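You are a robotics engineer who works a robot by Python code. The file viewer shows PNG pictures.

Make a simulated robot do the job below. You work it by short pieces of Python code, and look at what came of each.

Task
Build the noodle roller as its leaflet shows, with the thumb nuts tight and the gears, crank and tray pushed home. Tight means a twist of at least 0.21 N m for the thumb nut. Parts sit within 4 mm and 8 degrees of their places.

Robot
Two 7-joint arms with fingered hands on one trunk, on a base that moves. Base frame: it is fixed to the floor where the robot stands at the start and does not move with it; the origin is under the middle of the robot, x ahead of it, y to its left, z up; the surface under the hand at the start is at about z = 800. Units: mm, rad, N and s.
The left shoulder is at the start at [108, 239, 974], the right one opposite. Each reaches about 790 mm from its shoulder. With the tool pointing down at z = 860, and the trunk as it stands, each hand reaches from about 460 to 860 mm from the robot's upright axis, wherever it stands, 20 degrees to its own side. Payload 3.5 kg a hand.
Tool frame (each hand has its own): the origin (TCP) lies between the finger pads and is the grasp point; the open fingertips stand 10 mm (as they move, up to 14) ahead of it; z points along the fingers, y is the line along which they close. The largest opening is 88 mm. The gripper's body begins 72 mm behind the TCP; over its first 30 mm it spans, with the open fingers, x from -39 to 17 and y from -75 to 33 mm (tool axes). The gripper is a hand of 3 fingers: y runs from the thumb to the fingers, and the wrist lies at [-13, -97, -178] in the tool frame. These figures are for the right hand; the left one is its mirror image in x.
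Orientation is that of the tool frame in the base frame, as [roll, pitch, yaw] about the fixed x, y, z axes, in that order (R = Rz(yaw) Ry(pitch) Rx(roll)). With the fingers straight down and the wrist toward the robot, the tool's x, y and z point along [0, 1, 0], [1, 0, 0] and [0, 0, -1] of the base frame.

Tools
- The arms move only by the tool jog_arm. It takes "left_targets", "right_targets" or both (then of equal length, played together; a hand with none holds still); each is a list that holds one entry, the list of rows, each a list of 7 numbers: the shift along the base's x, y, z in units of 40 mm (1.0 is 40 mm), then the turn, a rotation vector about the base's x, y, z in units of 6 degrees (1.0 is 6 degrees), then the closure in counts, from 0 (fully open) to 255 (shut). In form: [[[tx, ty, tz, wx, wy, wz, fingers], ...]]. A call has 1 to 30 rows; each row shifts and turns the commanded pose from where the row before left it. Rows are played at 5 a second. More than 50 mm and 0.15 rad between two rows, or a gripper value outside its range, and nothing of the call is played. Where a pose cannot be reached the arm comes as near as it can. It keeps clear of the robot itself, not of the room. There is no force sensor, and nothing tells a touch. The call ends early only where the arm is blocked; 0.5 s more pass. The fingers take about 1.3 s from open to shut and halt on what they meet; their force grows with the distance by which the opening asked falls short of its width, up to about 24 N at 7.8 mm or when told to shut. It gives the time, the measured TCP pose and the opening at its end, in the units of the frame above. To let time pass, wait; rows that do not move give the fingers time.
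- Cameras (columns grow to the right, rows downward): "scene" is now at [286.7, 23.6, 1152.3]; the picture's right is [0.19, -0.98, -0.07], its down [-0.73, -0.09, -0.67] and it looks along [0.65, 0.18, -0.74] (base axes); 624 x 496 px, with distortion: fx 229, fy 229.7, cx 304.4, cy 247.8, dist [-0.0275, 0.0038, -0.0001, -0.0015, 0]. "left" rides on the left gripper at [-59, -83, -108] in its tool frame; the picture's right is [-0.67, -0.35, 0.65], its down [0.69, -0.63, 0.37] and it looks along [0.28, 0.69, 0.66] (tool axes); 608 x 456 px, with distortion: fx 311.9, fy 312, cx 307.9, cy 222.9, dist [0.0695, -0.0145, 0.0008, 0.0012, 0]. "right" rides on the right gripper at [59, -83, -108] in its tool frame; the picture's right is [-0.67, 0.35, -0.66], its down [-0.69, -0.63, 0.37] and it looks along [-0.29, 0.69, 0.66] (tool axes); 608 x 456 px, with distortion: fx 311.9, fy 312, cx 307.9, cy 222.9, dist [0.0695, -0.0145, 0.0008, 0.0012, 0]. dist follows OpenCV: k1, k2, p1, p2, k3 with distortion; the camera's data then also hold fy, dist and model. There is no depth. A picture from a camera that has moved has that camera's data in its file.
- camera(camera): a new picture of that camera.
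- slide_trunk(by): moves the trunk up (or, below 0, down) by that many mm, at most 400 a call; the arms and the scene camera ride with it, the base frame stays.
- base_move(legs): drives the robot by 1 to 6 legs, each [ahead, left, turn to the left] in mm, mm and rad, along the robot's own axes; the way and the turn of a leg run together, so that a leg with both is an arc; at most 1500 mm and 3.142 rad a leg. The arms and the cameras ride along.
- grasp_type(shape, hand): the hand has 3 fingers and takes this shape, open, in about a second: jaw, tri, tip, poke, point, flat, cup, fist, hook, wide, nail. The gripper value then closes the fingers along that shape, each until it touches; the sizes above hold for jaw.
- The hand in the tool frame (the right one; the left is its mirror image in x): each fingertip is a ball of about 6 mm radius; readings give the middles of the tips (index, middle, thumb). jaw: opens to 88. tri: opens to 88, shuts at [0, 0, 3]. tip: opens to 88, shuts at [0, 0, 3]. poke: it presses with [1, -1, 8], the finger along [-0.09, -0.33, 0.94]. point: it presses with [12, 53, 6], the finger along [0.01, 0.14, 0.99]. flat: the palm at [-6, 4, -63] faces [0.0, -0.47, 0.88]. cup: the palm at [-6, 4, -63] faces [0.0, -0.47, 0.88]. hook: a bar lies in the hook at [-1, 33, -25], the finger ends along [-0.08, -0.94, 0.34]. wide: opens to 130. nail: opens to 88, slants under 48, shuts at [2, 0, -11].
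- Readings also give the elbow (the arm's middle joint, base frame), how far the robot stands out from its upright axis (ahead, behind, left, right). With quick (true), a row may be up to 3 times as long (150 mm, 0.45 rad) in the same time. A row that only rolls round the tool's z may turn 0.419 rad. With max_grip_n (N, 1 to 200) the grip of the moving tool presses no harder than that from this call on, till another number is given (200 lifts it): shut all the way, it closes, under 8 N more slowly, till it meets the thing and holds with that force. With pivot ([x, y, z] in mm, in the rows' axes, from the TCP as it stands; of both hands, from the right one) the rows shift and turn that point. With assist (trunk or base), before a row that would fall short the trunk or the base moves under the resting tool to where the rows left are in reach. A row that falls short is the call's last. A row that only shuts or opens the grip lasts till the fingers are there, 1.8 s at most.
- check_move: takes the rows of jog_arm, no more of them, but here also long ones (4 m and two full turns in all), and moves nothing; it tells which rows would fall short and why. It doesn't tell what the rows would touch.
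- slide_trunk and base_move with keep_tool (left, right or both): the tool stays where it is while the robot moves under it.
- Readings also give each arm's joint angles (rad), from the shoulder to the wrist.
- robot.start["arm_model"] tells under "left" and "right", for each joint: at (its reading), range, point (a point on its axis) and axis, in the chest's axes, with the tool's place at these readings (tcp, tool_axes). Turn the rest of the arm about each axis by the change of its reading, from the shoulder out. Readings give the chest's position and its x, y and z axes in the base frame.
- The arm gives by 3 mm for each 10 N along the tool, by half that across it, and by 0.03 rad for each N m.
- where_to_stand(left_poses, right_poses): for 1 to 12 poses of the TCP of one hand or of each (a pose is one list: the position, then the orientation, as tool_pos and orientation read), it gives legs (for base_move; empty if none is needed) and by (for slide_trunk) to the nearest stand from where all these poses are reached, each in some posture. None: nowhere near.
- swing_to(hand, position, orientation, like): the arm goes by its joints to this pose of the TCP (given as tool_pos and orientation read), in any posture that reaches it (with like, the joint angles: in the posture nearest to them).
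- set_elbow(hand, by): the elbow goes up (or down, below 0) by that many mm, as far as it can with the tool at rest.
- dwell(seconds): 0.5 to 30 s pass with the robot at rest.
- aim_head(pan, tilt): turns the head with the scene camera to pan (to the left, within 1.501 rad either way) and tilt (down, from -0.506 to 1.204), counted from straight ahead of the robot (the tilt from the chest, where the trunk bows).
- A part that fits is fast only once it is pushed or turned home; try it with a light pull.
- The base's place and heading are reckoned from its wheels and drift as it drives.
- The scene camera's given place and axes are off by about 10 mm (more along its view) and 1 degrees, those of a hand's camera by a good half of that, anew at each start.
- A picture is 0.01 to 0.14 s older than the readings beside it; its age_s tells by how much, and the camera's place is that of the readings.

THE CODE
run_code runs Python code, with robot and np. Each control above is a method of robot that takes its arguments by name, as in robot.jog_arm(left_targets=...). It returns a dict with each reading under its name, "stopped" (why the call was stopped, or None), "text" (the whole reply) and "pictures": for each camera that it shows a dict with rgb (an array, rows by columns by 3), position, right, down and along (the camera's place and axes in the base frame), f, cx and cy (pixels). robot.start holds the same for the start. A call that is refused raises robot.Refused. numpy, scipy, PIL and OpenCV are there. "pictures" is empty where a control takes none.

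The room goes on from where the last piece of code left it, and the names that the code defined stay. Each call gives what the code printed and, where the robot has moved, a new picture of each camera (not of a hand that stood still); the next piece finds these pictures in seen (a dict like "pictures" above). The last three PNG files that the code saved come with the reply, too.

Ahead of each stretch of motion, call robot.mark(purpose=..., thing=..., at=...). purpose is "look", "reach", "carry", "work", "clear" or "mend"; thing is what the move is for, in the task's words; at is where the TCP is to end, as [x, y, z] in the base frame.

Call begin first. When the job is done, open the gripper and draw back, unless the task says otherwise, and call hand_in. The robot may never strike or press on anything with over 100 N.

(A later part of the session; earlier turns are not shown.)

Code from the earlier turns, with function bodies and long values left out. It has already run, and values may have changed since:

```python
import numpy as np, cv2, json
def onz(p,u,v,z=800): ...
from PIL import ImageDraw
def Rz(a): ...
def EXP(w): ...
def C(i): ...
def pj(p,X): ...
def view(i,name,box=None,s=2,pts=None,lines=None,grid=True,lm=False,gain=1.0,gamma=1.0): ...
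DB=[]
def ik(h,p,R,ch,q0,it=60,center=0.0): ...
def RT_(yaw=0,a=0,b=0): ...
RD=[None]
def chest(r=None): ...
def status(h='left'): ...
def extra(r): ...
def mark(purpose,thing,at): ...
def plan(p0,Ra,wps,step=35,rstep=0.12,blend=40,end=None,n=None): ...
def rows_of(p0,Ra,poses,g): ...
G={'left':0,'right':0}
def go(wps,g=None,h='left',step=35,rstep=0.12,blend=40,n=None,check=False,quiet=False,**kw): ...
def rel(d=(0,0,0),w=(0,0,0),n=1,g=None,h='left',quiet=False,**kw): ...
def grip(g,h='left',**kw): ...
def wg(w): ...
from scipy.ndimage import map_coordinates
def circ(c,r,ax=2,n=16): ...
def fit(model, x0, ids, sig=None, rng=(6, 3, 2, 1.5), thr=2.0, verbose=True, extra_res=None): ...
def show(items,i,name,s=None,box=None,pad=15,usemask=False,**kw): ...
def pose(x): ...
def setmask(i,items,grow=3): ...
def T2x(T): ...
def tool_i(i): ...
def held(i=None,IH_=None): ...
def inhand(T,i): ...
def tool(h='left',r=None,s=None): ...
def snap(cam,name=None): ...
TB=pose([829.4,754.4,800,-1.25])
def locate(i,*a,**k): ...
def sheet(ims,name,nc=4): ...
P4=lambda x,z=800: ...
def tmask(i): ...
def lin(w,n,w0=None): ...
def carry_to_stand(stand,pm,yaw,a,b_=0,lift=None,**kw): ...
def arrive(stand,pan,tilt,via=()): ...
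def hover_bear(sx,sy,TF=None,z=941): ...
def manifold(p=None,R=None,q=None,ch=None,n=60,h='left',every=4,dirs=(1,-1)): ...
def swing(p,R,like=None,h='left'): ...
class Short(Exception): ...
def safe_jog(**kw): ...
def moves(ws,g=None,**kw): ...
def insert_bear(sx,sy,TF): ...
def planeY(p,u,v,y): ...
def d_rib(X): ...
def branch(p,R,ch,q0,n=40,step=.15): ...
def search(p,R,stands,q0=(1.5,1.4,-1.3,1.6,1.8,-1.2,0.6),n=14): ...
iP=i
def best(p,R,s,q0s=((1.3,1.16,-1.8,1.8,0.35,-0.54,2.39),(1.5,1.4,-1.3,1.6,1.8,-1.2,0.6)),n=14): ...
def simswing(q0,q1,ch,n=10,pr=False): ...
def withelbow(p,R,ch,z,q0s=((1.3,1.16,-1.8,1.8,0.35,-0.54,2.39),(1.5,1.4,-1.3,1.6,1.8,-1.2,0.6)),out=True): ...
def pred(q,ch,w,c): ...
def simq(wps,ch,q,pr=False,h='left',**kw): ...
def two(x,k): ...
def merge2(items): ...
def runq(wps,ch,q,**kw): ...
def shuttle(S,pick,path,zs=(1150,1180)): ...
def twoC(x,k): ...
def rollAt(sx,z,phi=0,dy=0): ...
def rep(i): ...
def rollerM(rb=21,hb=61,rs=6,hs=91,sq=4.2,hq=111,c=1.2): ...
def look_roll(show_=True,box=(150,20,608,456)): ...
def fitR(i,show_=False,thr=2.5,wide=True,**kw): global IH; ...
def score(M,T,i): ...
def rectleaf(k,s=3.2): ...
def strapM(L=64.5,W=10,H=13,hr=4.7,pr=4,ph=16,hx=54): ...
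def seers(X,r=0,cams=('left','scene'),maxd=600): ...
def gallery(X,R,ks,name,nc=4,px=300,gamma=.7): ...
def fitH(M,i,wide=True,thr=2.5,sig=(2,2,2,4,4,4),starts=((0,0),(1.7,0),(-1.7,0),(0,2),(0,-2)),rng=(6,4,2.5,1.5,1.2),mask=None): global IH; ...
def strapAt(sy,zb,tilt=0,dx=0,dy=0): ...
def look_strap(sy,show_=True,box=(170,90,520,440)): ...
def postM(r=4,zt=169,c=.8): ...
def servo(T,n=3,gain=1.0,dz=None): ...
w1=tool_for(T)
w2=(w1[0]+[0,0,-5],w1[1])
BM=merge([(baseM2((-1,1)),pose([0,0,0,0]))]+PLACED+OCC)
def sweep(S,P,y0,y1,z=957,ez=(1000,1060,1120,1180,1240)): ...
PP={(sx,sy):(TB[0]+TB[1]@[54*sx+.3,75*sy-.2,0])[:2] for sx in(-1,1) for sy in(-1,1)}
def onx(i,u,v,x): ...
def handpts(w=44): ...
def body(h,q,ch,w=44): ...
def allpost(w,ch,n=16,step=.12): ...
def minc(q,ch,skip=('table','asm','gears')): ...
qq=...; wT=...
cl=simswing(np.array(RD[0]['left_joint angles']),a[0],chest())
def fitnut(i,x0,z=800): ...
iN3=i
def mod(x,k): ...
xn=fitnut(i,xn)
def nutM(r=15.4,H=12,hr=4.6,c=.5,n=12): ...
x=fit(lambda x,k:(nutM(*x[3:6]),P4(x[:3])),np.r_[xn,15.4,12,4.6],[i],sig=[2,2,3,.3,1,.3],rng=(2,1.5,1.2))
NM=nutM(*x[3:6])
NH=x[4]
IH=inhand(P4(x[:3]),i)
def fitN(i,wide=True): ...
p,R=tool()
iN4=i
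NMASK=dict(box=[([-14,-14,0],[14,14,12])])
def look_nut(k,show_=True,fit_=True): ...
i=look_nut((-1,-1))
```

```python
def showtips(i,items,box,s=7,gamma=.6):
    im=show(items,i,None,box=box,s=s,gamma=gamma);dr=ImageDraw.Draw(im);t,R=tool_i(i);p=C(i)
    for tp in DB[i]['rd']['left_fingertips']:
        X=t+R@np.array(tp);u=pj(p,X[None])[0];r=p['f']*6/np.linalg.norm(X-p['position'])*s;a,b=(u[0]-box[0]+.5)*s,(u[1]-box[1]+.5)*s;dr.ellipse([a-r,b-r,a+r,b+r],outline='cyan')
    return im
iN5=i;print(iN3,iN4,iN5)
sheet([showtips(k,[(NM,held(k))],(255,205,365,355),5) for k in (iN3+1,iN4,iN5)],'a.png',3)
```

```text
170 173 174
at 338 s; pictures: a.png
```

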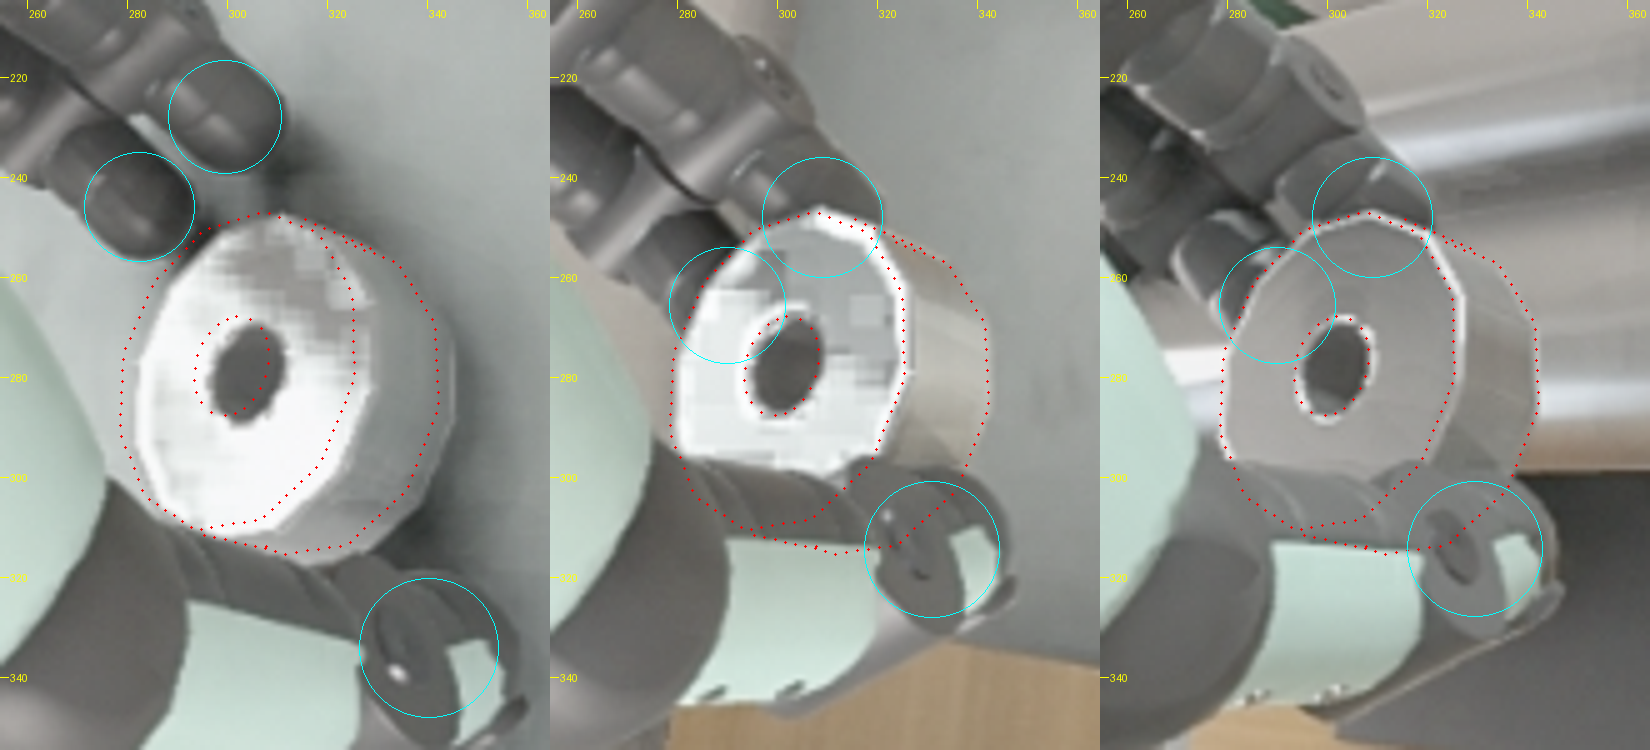

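```python
def nut_tool(k,z,yaw,a=0,b=0,c=None,d=(0,0)):
    R=RT_(yaw,a,b);c=IH[0] if c is None else np.array(c);return np.array([PP[k][0]+d[0],PP[k][1]+d[1],z])-R@c,R
K=(-1,-1);PP[K]=(TB[0]+TB[1]@[-53.6,-75.2,0])[:2]
w=nut_tool(K,970.5,35);p0,R0_=tool();moves(plan(p0,R0_,[(w[0]+[0,0,5],w[1])],step=14)+[w]);i=look_nut(K)
```

```text
score [7.23, 7.0, 7.39] dx [ 0.15 -0.32 -0.38 -8.02 -2.17 -1.57] IH [ 3.28  1.02 10.13]
  tilt in hand [-1.76 -2.41]
fit [-0.3   0.48  1.19 -0.08 -0.13 -0.07] n [745] med 0.33 sd [0.14 0.17 0.18 0.04 0.04 0.03]
nut vs post [ -0.18  -0.72 968.89] tilt [-0.59 -2.82] phase 13.1 d [-0.3   0.48  1.19]
at 339 s; pictures: scene, left, a.png
```

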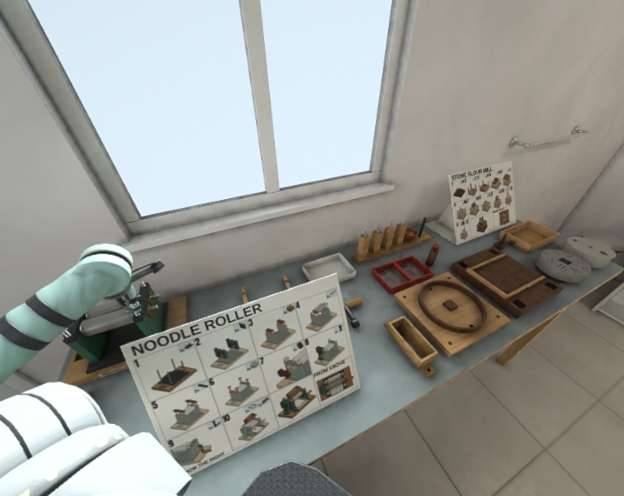

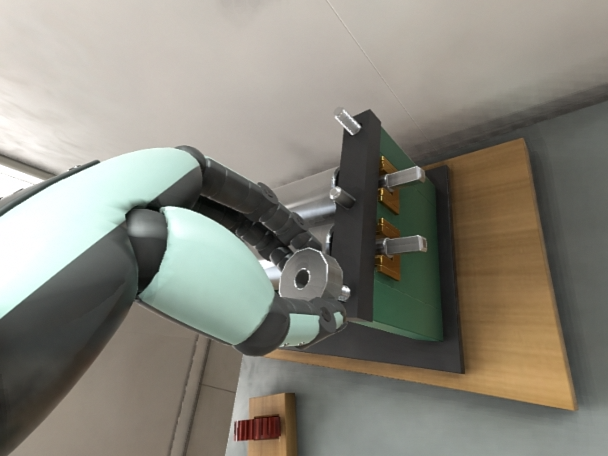

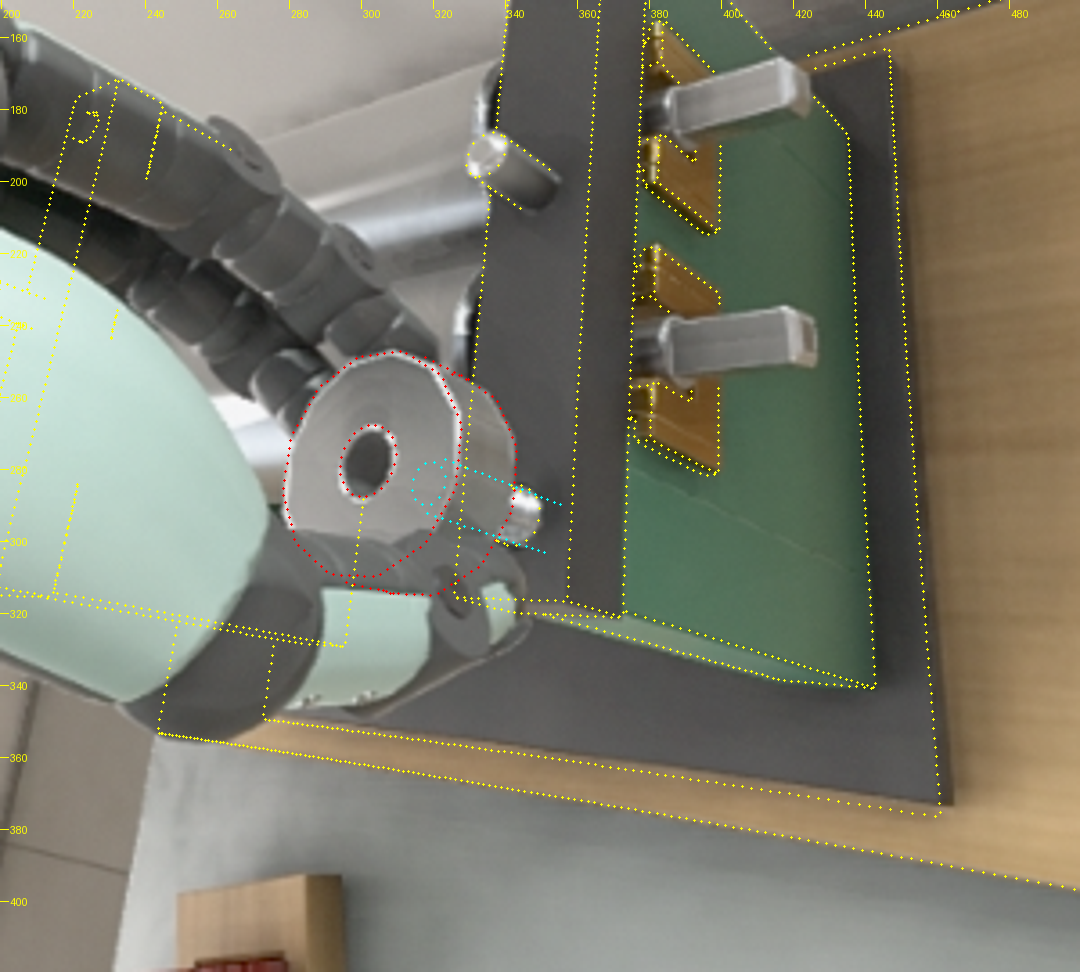

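```python
def holepx(i,u0=(301.6,278.2)):
    # centre of the dark bore in the hand picture
    g=cv2.GaussianBlur(DB[i]['rgb'].astype(np.float32).mean(2),(0,0),.5);c=np.array(u0,float)
    for it in range(3):
        P=[]
        for a in np.linspace(0,2*np.pi,36,endpoint=False):
            d=EXP(np.array([0,0,np.radians(12)]))[:2,:2]@[7.2*np.cos(a),9.8*np.sin(a)];s=np.linspace(.5,1.5,41);Q=c+s[:,None]*d;v=map_coordinates(g,[Q[:,1],Q[:,0]],order=1);k=np.argmax(v[4:]-v[:-4])+2;P.append(Q[k])
        P=np.array(P,np.float32);e=cv2.fitEllipse(P);c=np.array(e[0])
    return c,np.array(e[1])
def nut_from_px(i,uv,zb=10.):
    t,R=tool_i(i);p=C(i);c=p['position'];X=onz(p,*uv,c[2]-100);d=R.T@(X-c);c=R.T@(c-t);P=c+d*(zb-NH-c[2])/d[2];return np.array([P[0],P[1],zb])
for k in (iN3+1,iN4,iN5,i): print(k,holepx(k),nut_from_px(k,holepx(k)[0]))
cN=nut_from_px(i,holepx(i)[0]);IH=(cN,IH[1]);print(held(i)[0]-[*PP[K],0])
w1=nut_tool(K,968.7,35,c=cN);w2=nut_tool(K,964.8,35,c=cN);moves(lin(w1,2)+lin(w2,3,w1))
i=look_nut(K,fit_=False);print(holepx(i),RD[0]['left_fingertips'])
```

```text
Traceback (most recent call last):
  File "code201", line 12, in <module>
    for k in (iN3+1,iN4,iN5,i): print(k,holepx(k),nut_from_px(k,holepx(k)[0]))
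                                                  ~~~~~~~~~~~^^^^^^^^^^^^^^^^
  File "code201", line 11, in nut_from_px
    t,R=tool_i(i);p=C(i);c=p['position'];X=onz(p,*uv,c[2]-100);d=R.T@(X-c);c=R.T@(c-t);P=c+d*(zb-NH-c[2])/d[2];return np.array([P[0],P[1],zb])
                                           ~~~^^^^^^^^^^^^^^^^
  File "code2", line 8, in onz
    d=ray(p,u,v); o=np.array(p['position']); return o+d*(z-o[2])/d[2]
  File "code2", line 5, in ray
    x=cv2.undistortPointsIter(np.array([[[u,v]]],float),K(p),np.array(p['dist'],float),None,None,(3,100,1e-9))[0,0]
                                                        ~^^^
TypeError: 'tuple' object is not callable
at 339 s; pictures: none, as the robot has not moved
```

```python
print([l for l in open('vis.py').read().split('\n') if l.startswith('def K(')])
def K(p): return np.array([[p['f'],0,p['cx']],[0,p.get('fy',p['f']),p['cy']],[0,0,1.]])
print(onz(C(iP),432.4,419.6,826.6))
KP=(-1,-1)
for k in (iN3+1,iN4,iN5,i): print(k,holepx(k),nut_from_px(k,holepx(k)[0]))
```

```text
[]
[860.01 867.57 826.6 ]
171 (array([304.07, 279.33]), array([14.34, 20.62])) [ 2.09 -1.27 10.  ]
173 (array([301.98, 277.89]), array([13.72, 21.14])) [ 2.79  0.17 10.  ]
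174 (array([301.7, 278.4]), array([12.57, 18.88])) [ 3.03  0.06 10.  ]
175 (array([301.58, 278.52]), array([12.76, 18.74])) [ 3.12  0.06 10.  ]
at 339 s; pictures: none, as the robot has not moved
```

```python
for k in (iP,102): u=pj(C(k),onz(C(k),560,400,826.6)[None]);print(u);assert np.abs(u-[560,400]).max()<.02
cN=nut_from_px(i,holepx(i)[0])+[0,.3,0];IH=(cN,IH[1]);print(held(i)[0]-[*PP[KP],0])
w1=nut_tool(KP,968.7,35,c=cN);w2=nut_tool(KP,964.8,35,c=cN);moves(lin(w1,2)+lin(w2,3,w1))
i=look_nut(KP,fit_=False);print(holepx(i),RD[0]['left_fingertips'])
```

```text
[[560. 400.]]
[[560. 400.]]
[ -0.63  -1.23 969.02]
fit [-0.56  0.43  0.71 -0.12 -0.13 -0.08] n [760] med 0.32 sd [0.13 0.17 0.17 0.04 0.04 0.03]
nut vs post [ -0.2    1.26 965.54] tilt [-1.04 -2.57] phase 12.6 d [-0.56  0.43  0.71]
(array([301.17, 278.55]), array([12.42, 18.84])) [[-4.8, 15.0, 2.8], [9.6, 15.8, 3.2], [0.7, -20.0, 2.9]]
at 341 s; pictures: scene, left, a.png
```

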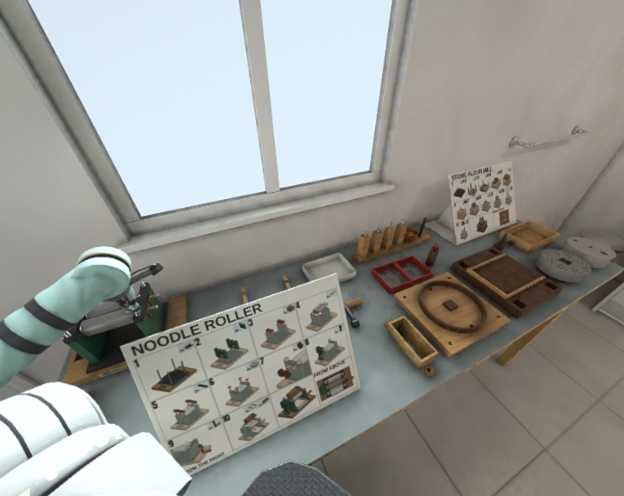

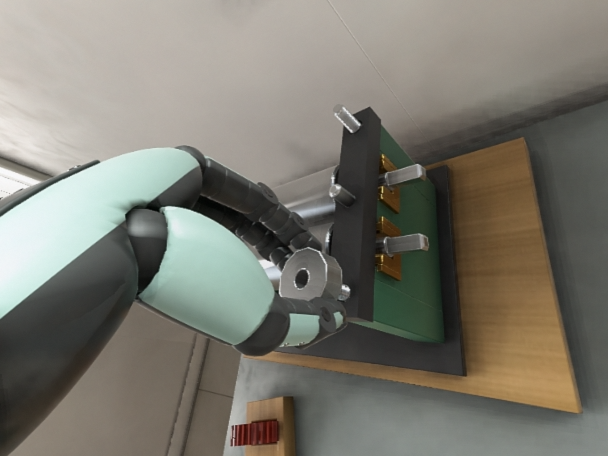

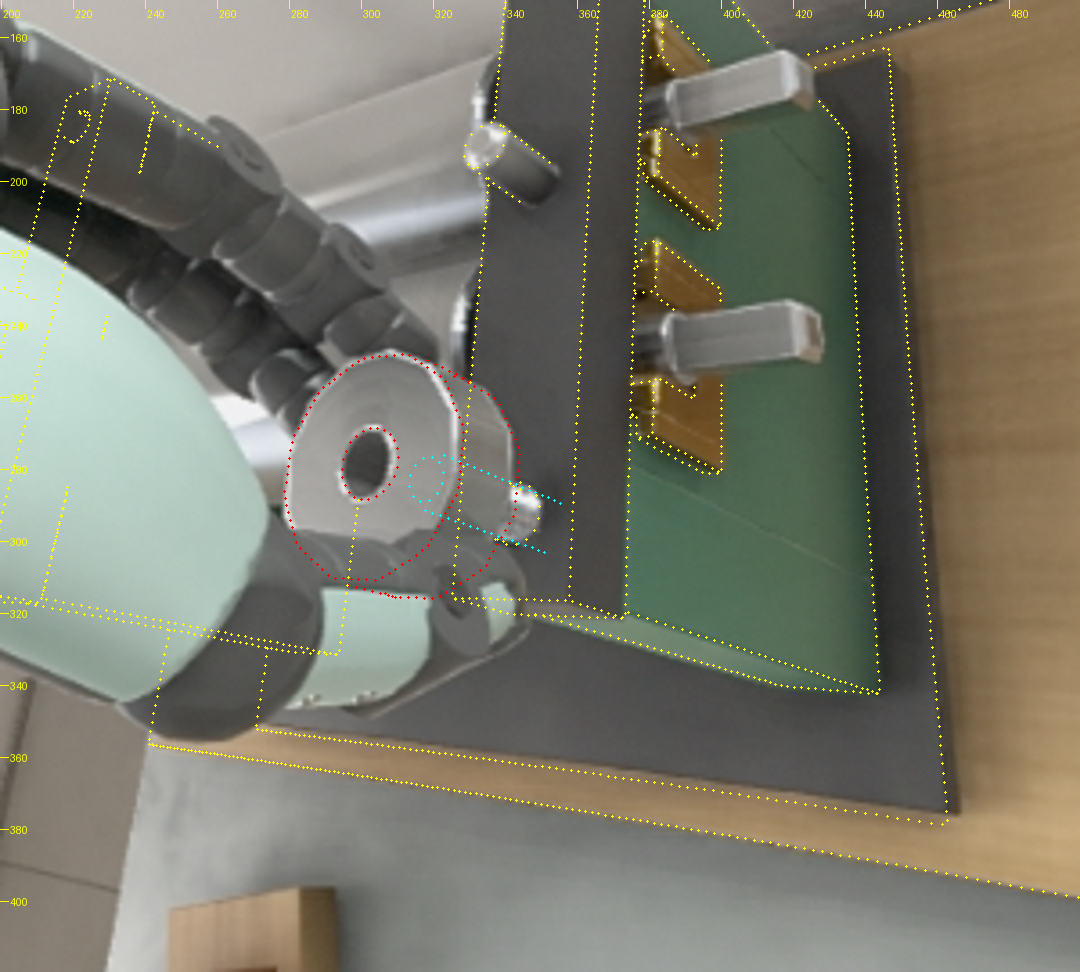

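```python
moves(lin((tool()[0]+[0,-.6,-3],tool()[1]),3))
i=look_nut(KP,fit_=False);print(holepx(i),RD[0]['left_fingertips']);status()
```

```text
fit [-0.07  0.31  1.57 -0.12 -0.13 -0.11] n [759] med 0.33 sd [0.13 0.16 0.16 0.04 0.04 0.03]
nut vs post [  0.41   0.73 962.65] tilt [-0.96 -2.57] phase 12.6 d [-0.07  0.31  1.57]
(array([301.18, 278.3 ]), array([12.92, 18.7 ])) [[-4.8, 15.0, 2.8], [8.9, 15.9, 3.2], [1.2, -19.7, 2.1]]
left tcp [776.06 678.39 972.66] ang [34.63 -0.2   0.16] w 22.1 q [-0.641, 0.967, 0.723, 2.187, 1.323, -2.15, 2.196] elb [ 503.  850. 1108.] rob [169.6  480.91 -54.48] tr [-292.0, 163.0] t 341.4
at 341 s; pictures: scene, a.png
```

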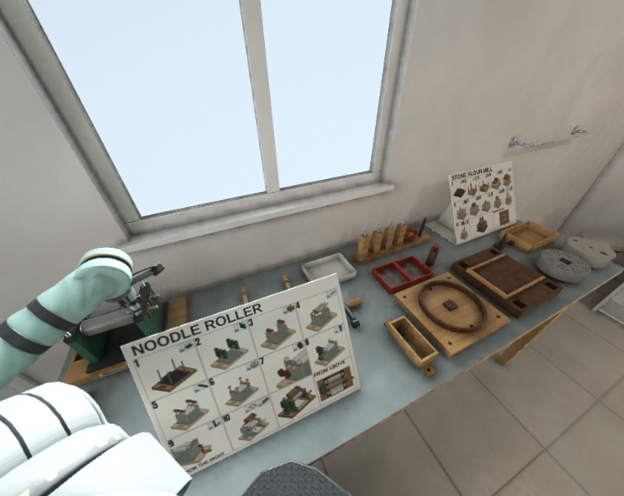

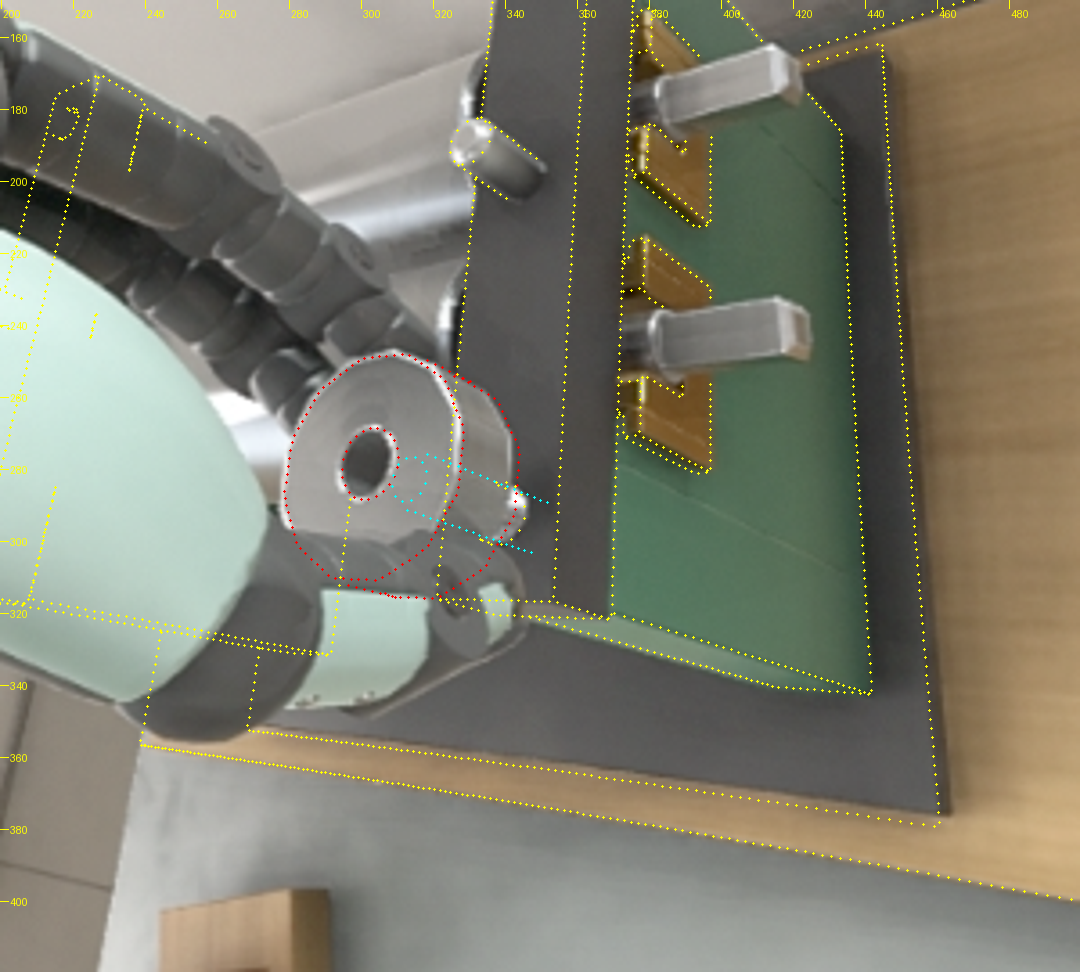

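```python
h0=holepx(i)[0]
for k in range(4):
    z0=held(i)[0][2];rel((0,0,-3.5),n=2,quiet=True);i=look_nut(KP,fit_=False,show_=False);h=holepx(i)[0];print(h,RD[0]['left_fingertips'])
    if np.linalg.norm(h-h0)>.9 or z0-held(i)[0][2]<2: break
show([(NM,held(i)),(BM,TB)],i,'a.png',box=(250,220,400,350),s=7,gamma=.7)
```

```text
fit [-0.05 -0.32  0.65 -0.06 -0.07 -0.05] n [775] med 0.35 sd [0.13 0.16 0.16 0.04 0.04 0.03]
nut vs post [  0.05   0.77 958.6 ] tilt [-0.98 -2.63] phase 12.5 d [-0.05 -0.32  0.65]
[301.47 277.28] [[-5.4, 15.7, 2.9], [8.9, 15.9, 3.2], [1.2, -19.7, 2.1]]
at 342 s; pictures: scene, left, a.png
```

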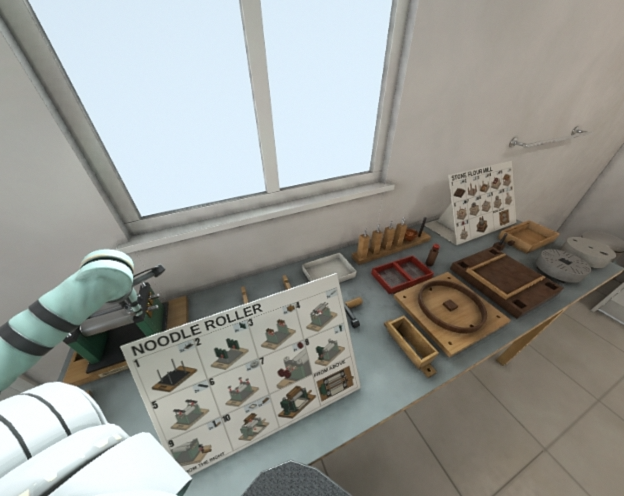

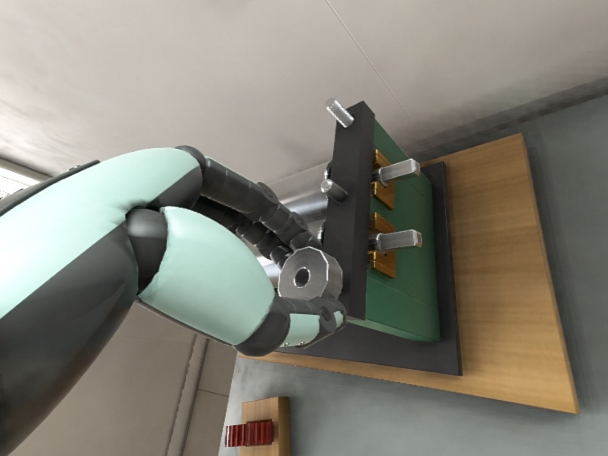

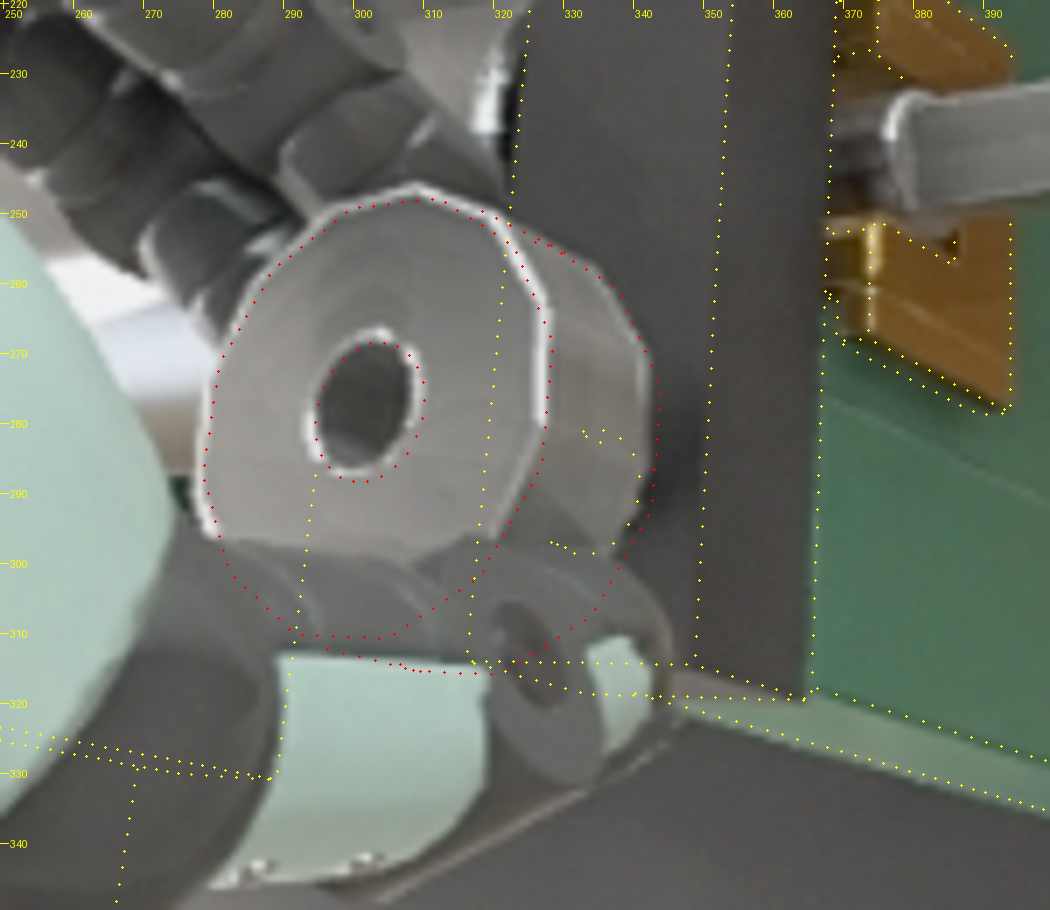

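```python
h0=holepx(i)[0];UP=np.array([-.95,-.31])
for k in range(4):
    z0=held(i)[0][2]
    if z0<948.2: break
    rel((0,0,-min(3.5,z0-947.2)),n=2,quiet=True);i=look_nut(KP,fit_=False,show_=False);h=holepx(i)[0];print(h,(h-h0)@UP,RD[0]['left_fingertips'])
    if (h-h0)@UP>1.0 or z0-held(i)[0][2]<1.8: break
show([(NM,held(i)),(BM,TB)],i,'a.png',box=(250,220,400,350),s=7,gamma=.7)
```

```text
fit [-0.18 -0.64 -0.16 -0.05 -0.04 -0.06] n [774] med 0.35 sd [0.13 0.16 0.15 0.04 0.04 0.03]
nut vs post [ -0.11   0.77 954.68] tilt [-1.03 -2.64] phase 12.6 d [-0.18 -0.64 -0.16]
[301.55 277.21] -0.056225891113281246 [[-5.4, 15.7, 2.9], [8.9, 15.9, 3.2], [1.6, -18.9, 1.9]]
fit [ 0.45 -0.32  1.1  -0.07 -0.1  -0.09] n [755] med 0.34 sd [0.13 0.16 0.16 0.04 0.04 0.03]
nut vs post [  0.11   0.98 952.37] tilt [-1.1  -2.53] phase 12.6 d [ 0.45 -0.32  1.1 ]
[300.41 276.7 ] 1.1861019897460938 [[-5.4, 15.7, 2.9], [8.9, 15.9, 3.2], [1.6, -18.9, 1.9]]
at 344 s; pictures: scene, left, a.png
```

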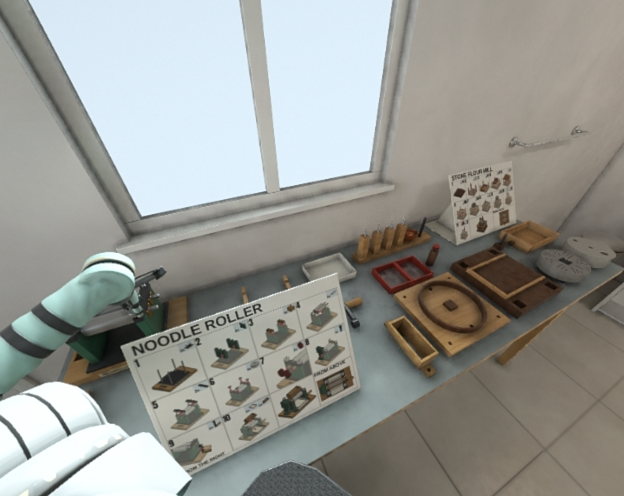

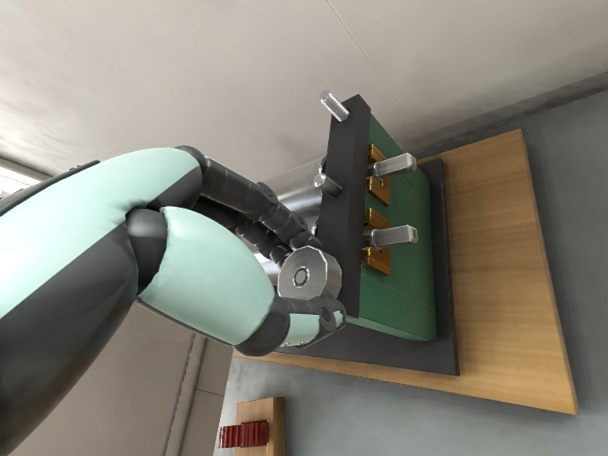

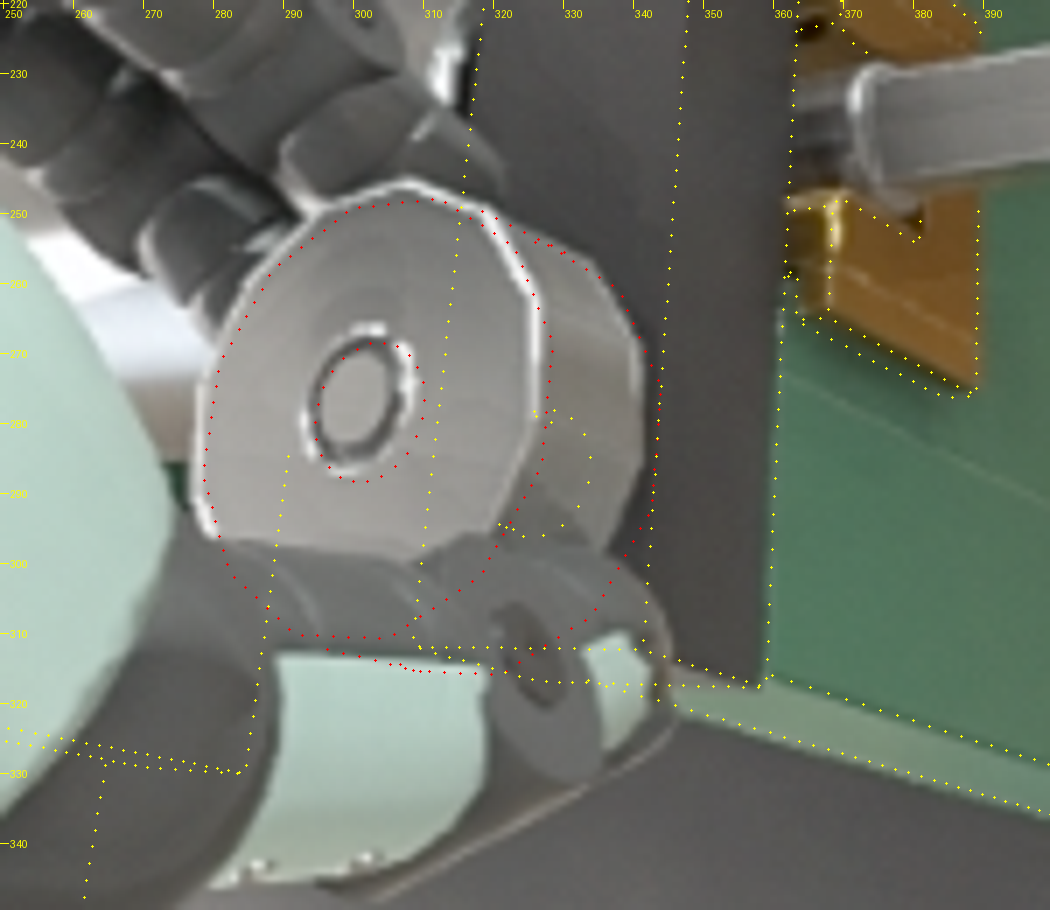

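```python
def axis_in_tool(k,z):
    p,R=tool();return R.T@(np.array([*PP[k],z])-p)
def turn_poses(k,dyaw,dz=0,step=8.3,recentre=None):
    p,R=tool();c=np.array([*PP[k],p[2]]);n=int(np.ceil(abs(dyaw)/step));out=[]
    for f in np.arange(1,n+1)/n:
        Q=Rz(np.radians(dyaw*f));out.append((c+Q@(p-c)+[0,0,dz*f],Q@R))
    return out
print(axis_in_tool(KP,960))
iT0=i;zt0=tool()[0][2]
mark("work","thumb nut",[*PP[KP],zt0-8])
moves(turn_poses(KP,-150,-1.0));status()
i=look_nut(KP,fit_=False,show_=False);print(holepx(i)[0],tool()[0][2]-zt0,axis_in_tool(KP,960),RD[0]['left_fingertips'])
sheet([view(k,None,(255,225,365,335),6,gamma=.7) for k in (iT0,i)],'a.png',2)
```

```text
[ 2.33 -0.29  2.37]
left tcp [770.78 679.09 962.5 ] ang [-115.49    0.23    0.03] w 23.1 q [-0.602, 1.145, 0.754, 1.428, 2.602, -2.016, -0.942] elb [ 548.  839. 1138.] rob [169.48 480.83 -54.48] tr [-292.0, 163.0] t 347.8  
fit [ 1.6  -0.4   0.26 -0.02 -0.   -0.14] n [361] med 0.26 sd [0.15 0.17 0.22 0.05 0.04 0.04]
nut vs post [  0.77  -2.57 950.49] tilt [-0.71  3.05] phase 12.4 d [ 1.6  -0.4   0.26]
[299.47 277.76] -1.902512611852444 [ 1.35 -1.62  0.48] [[-5.1, 15.5, 2.6], [8.9, 15.9, 3.2], [0.2, -19.5, 2.8]]
at 348 s; pictures: scene, left, a.png
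```

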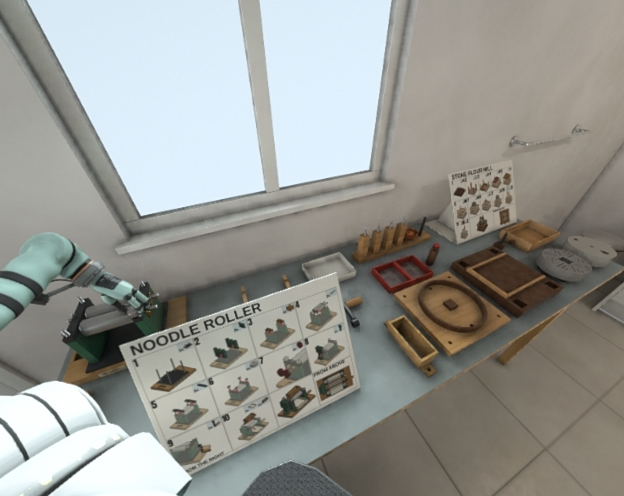

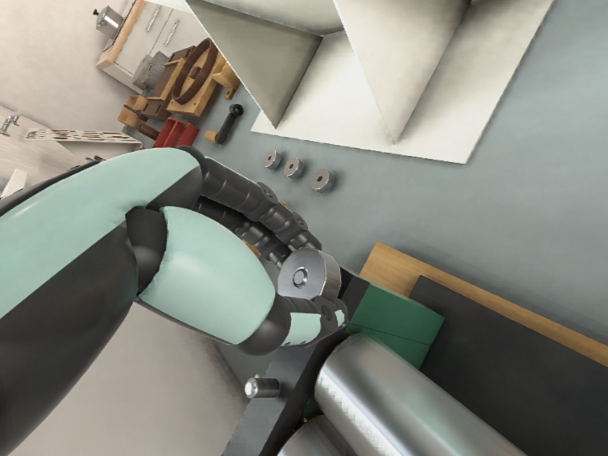

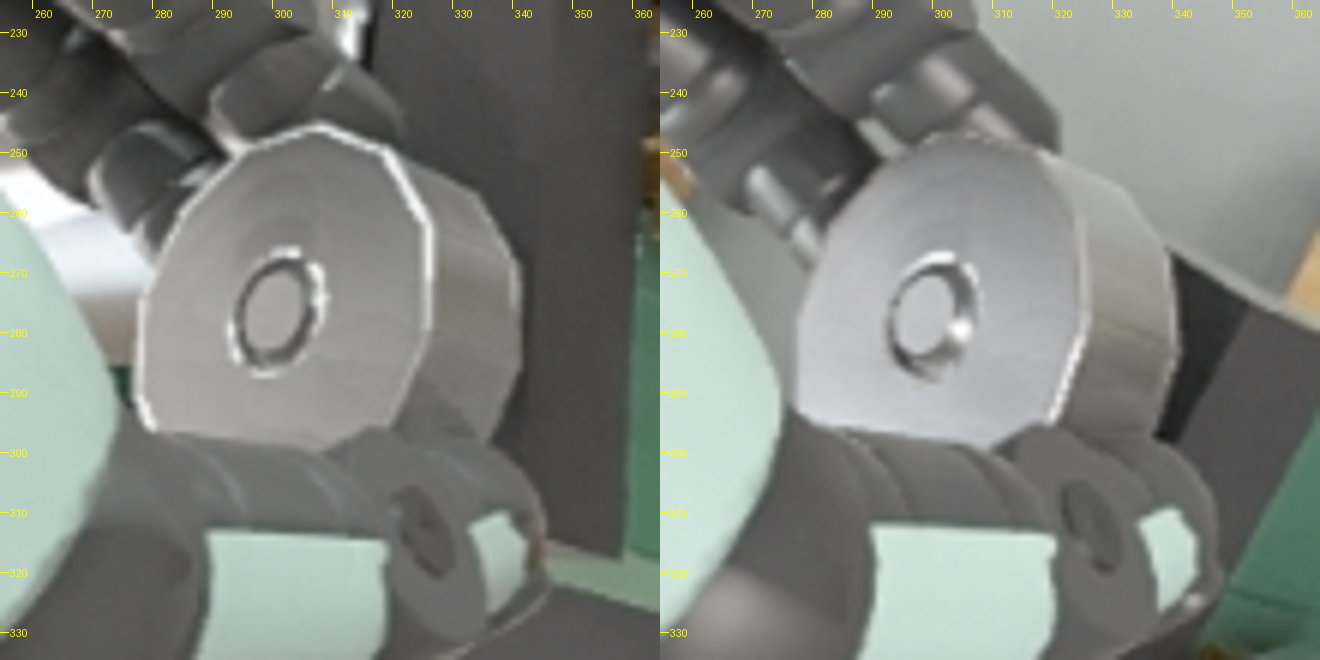

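```python
iT1=i
def posttop(i,k):
    # picture place of the post's top centre
    return pj(C(i),np.array([[*PP[k],967.2]]))[0]
grip(wg(44),quiet=True)
i=snap('left');iT2=i;setmask(i,[(NMASK,pose([*PP[KP],953,0]))],3);locate(i,BM,verbose=False)
ps=turn_poses(KP,150,0,step=21.5);rows=rows_of(*tool(),ps,G['left']);print(np.array(rows)[:2])
for piv in (None,):
    try: r=robot.check_move(left_targets=[rows]);extra(r)
    except Exception as e: print(e)
sheet([view(k,None,(255,225,365,335),6,gamma=.7) for k in (iT1,i)],'a.png',2)
```

```text
[[  0.    -0.01   0.     0.     0.     3.57 127.5 ]
 [  0.01  -0.01   0.    -0.     0.     3.57 127.5 ]]
  > every row is in reach
  > left fingertips at the last pose, as now bent (base frame): [[638.0, 842.0, 957.0], [627.0, 852.0, 957.0], [595.0, 804.0, 957.0]]
at 349 s; pictures: scene, left, a.png
```

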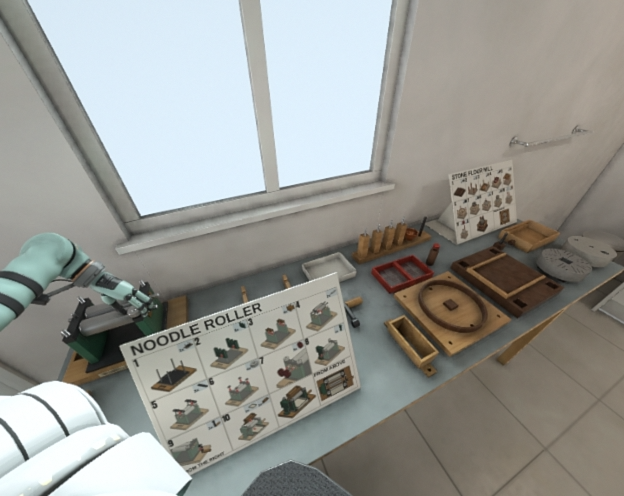

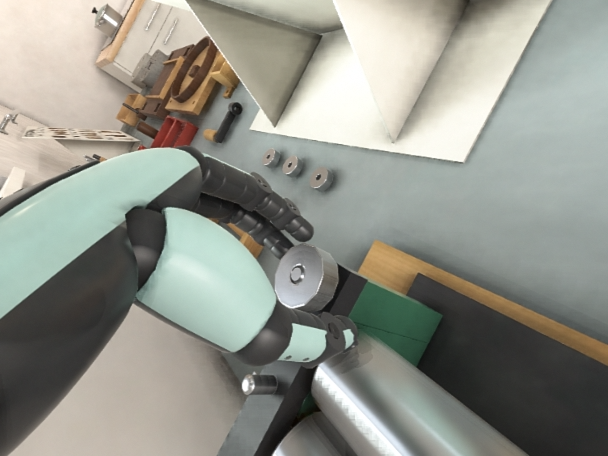

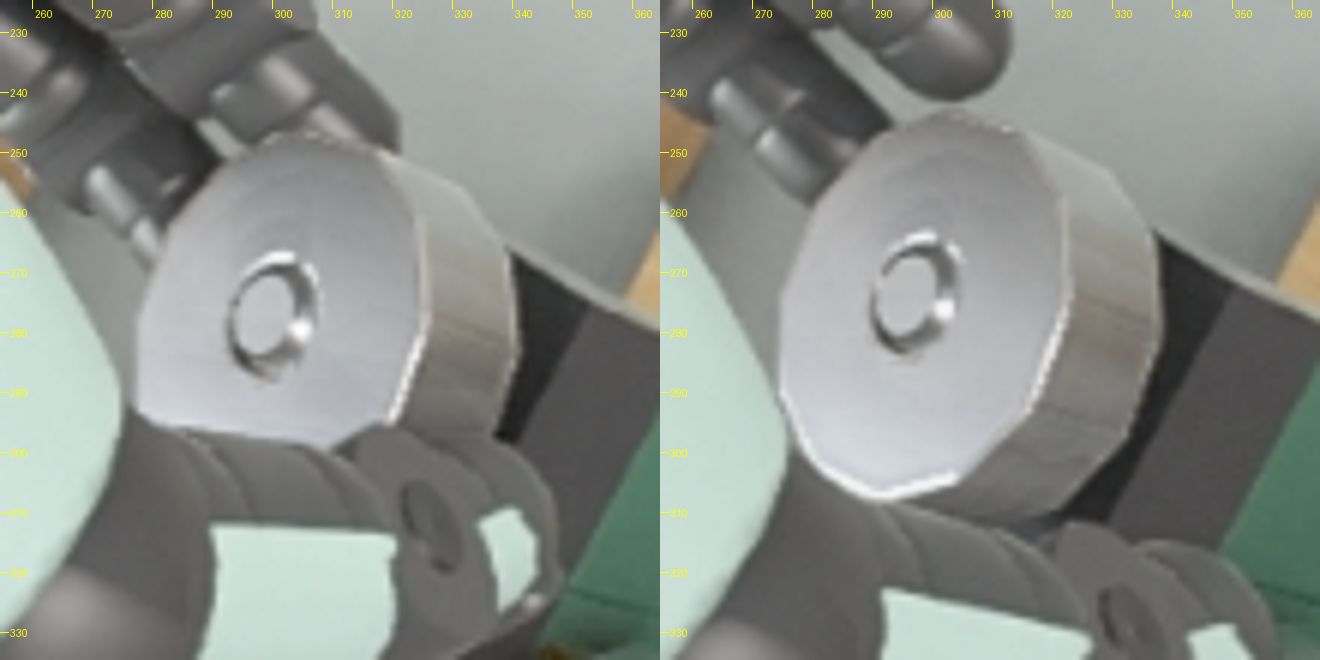

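```python
def nut_on_post(i,k,z0,free=False,ph0=0,verbose=True):
    ms=DB[i].pop('mask',None);DB[i]['mask']=tmask(i);best_=None
    for y0 in (0,10,20):
        def mod(x,_):
            M=nutM(*x[4:7]) if free else NM
            return M,pose([PP[k][0]+x[2],PP[k][1]+x[3],x[0],x[1]])
        x=fit(mod,np.r_[z0,ph0+y0,0,0,[15.2,12.3,4.7] if free else []],[i],sig=[3,8,.3,.3]+([.5,1,.3] if free else []),rng=(5,3,2,1.2),verbose=False);s=score(*mod(x,i),i)
        if best_ is None or s>best_[0]: best_=(s,x,mod(x,i))
    DB[i].pop('mask')
    if ms is not None: DB[i]['mask']=ms
    return best_
s,x,MT_=nut_on_post(i,KP,953.5,True);print(s,x,axis_in_tool(KP,x[0]),posttop(i,KP))
show([MT_,(postM(3.85,167.2),(np.array([*PP[KP],800.]),np.eye(3))),(BM,TB)],i,'a.png',box=(255,225,385,345),s=8,gamma=.7)
```

```text
6.52910852432251 [955.24  23.17   0.15  -0.01  15.08  11.51   4.57] [ 0.99 -0.47  3.62] [296.18 273.15]
at 349 s; pictures: a.png
```

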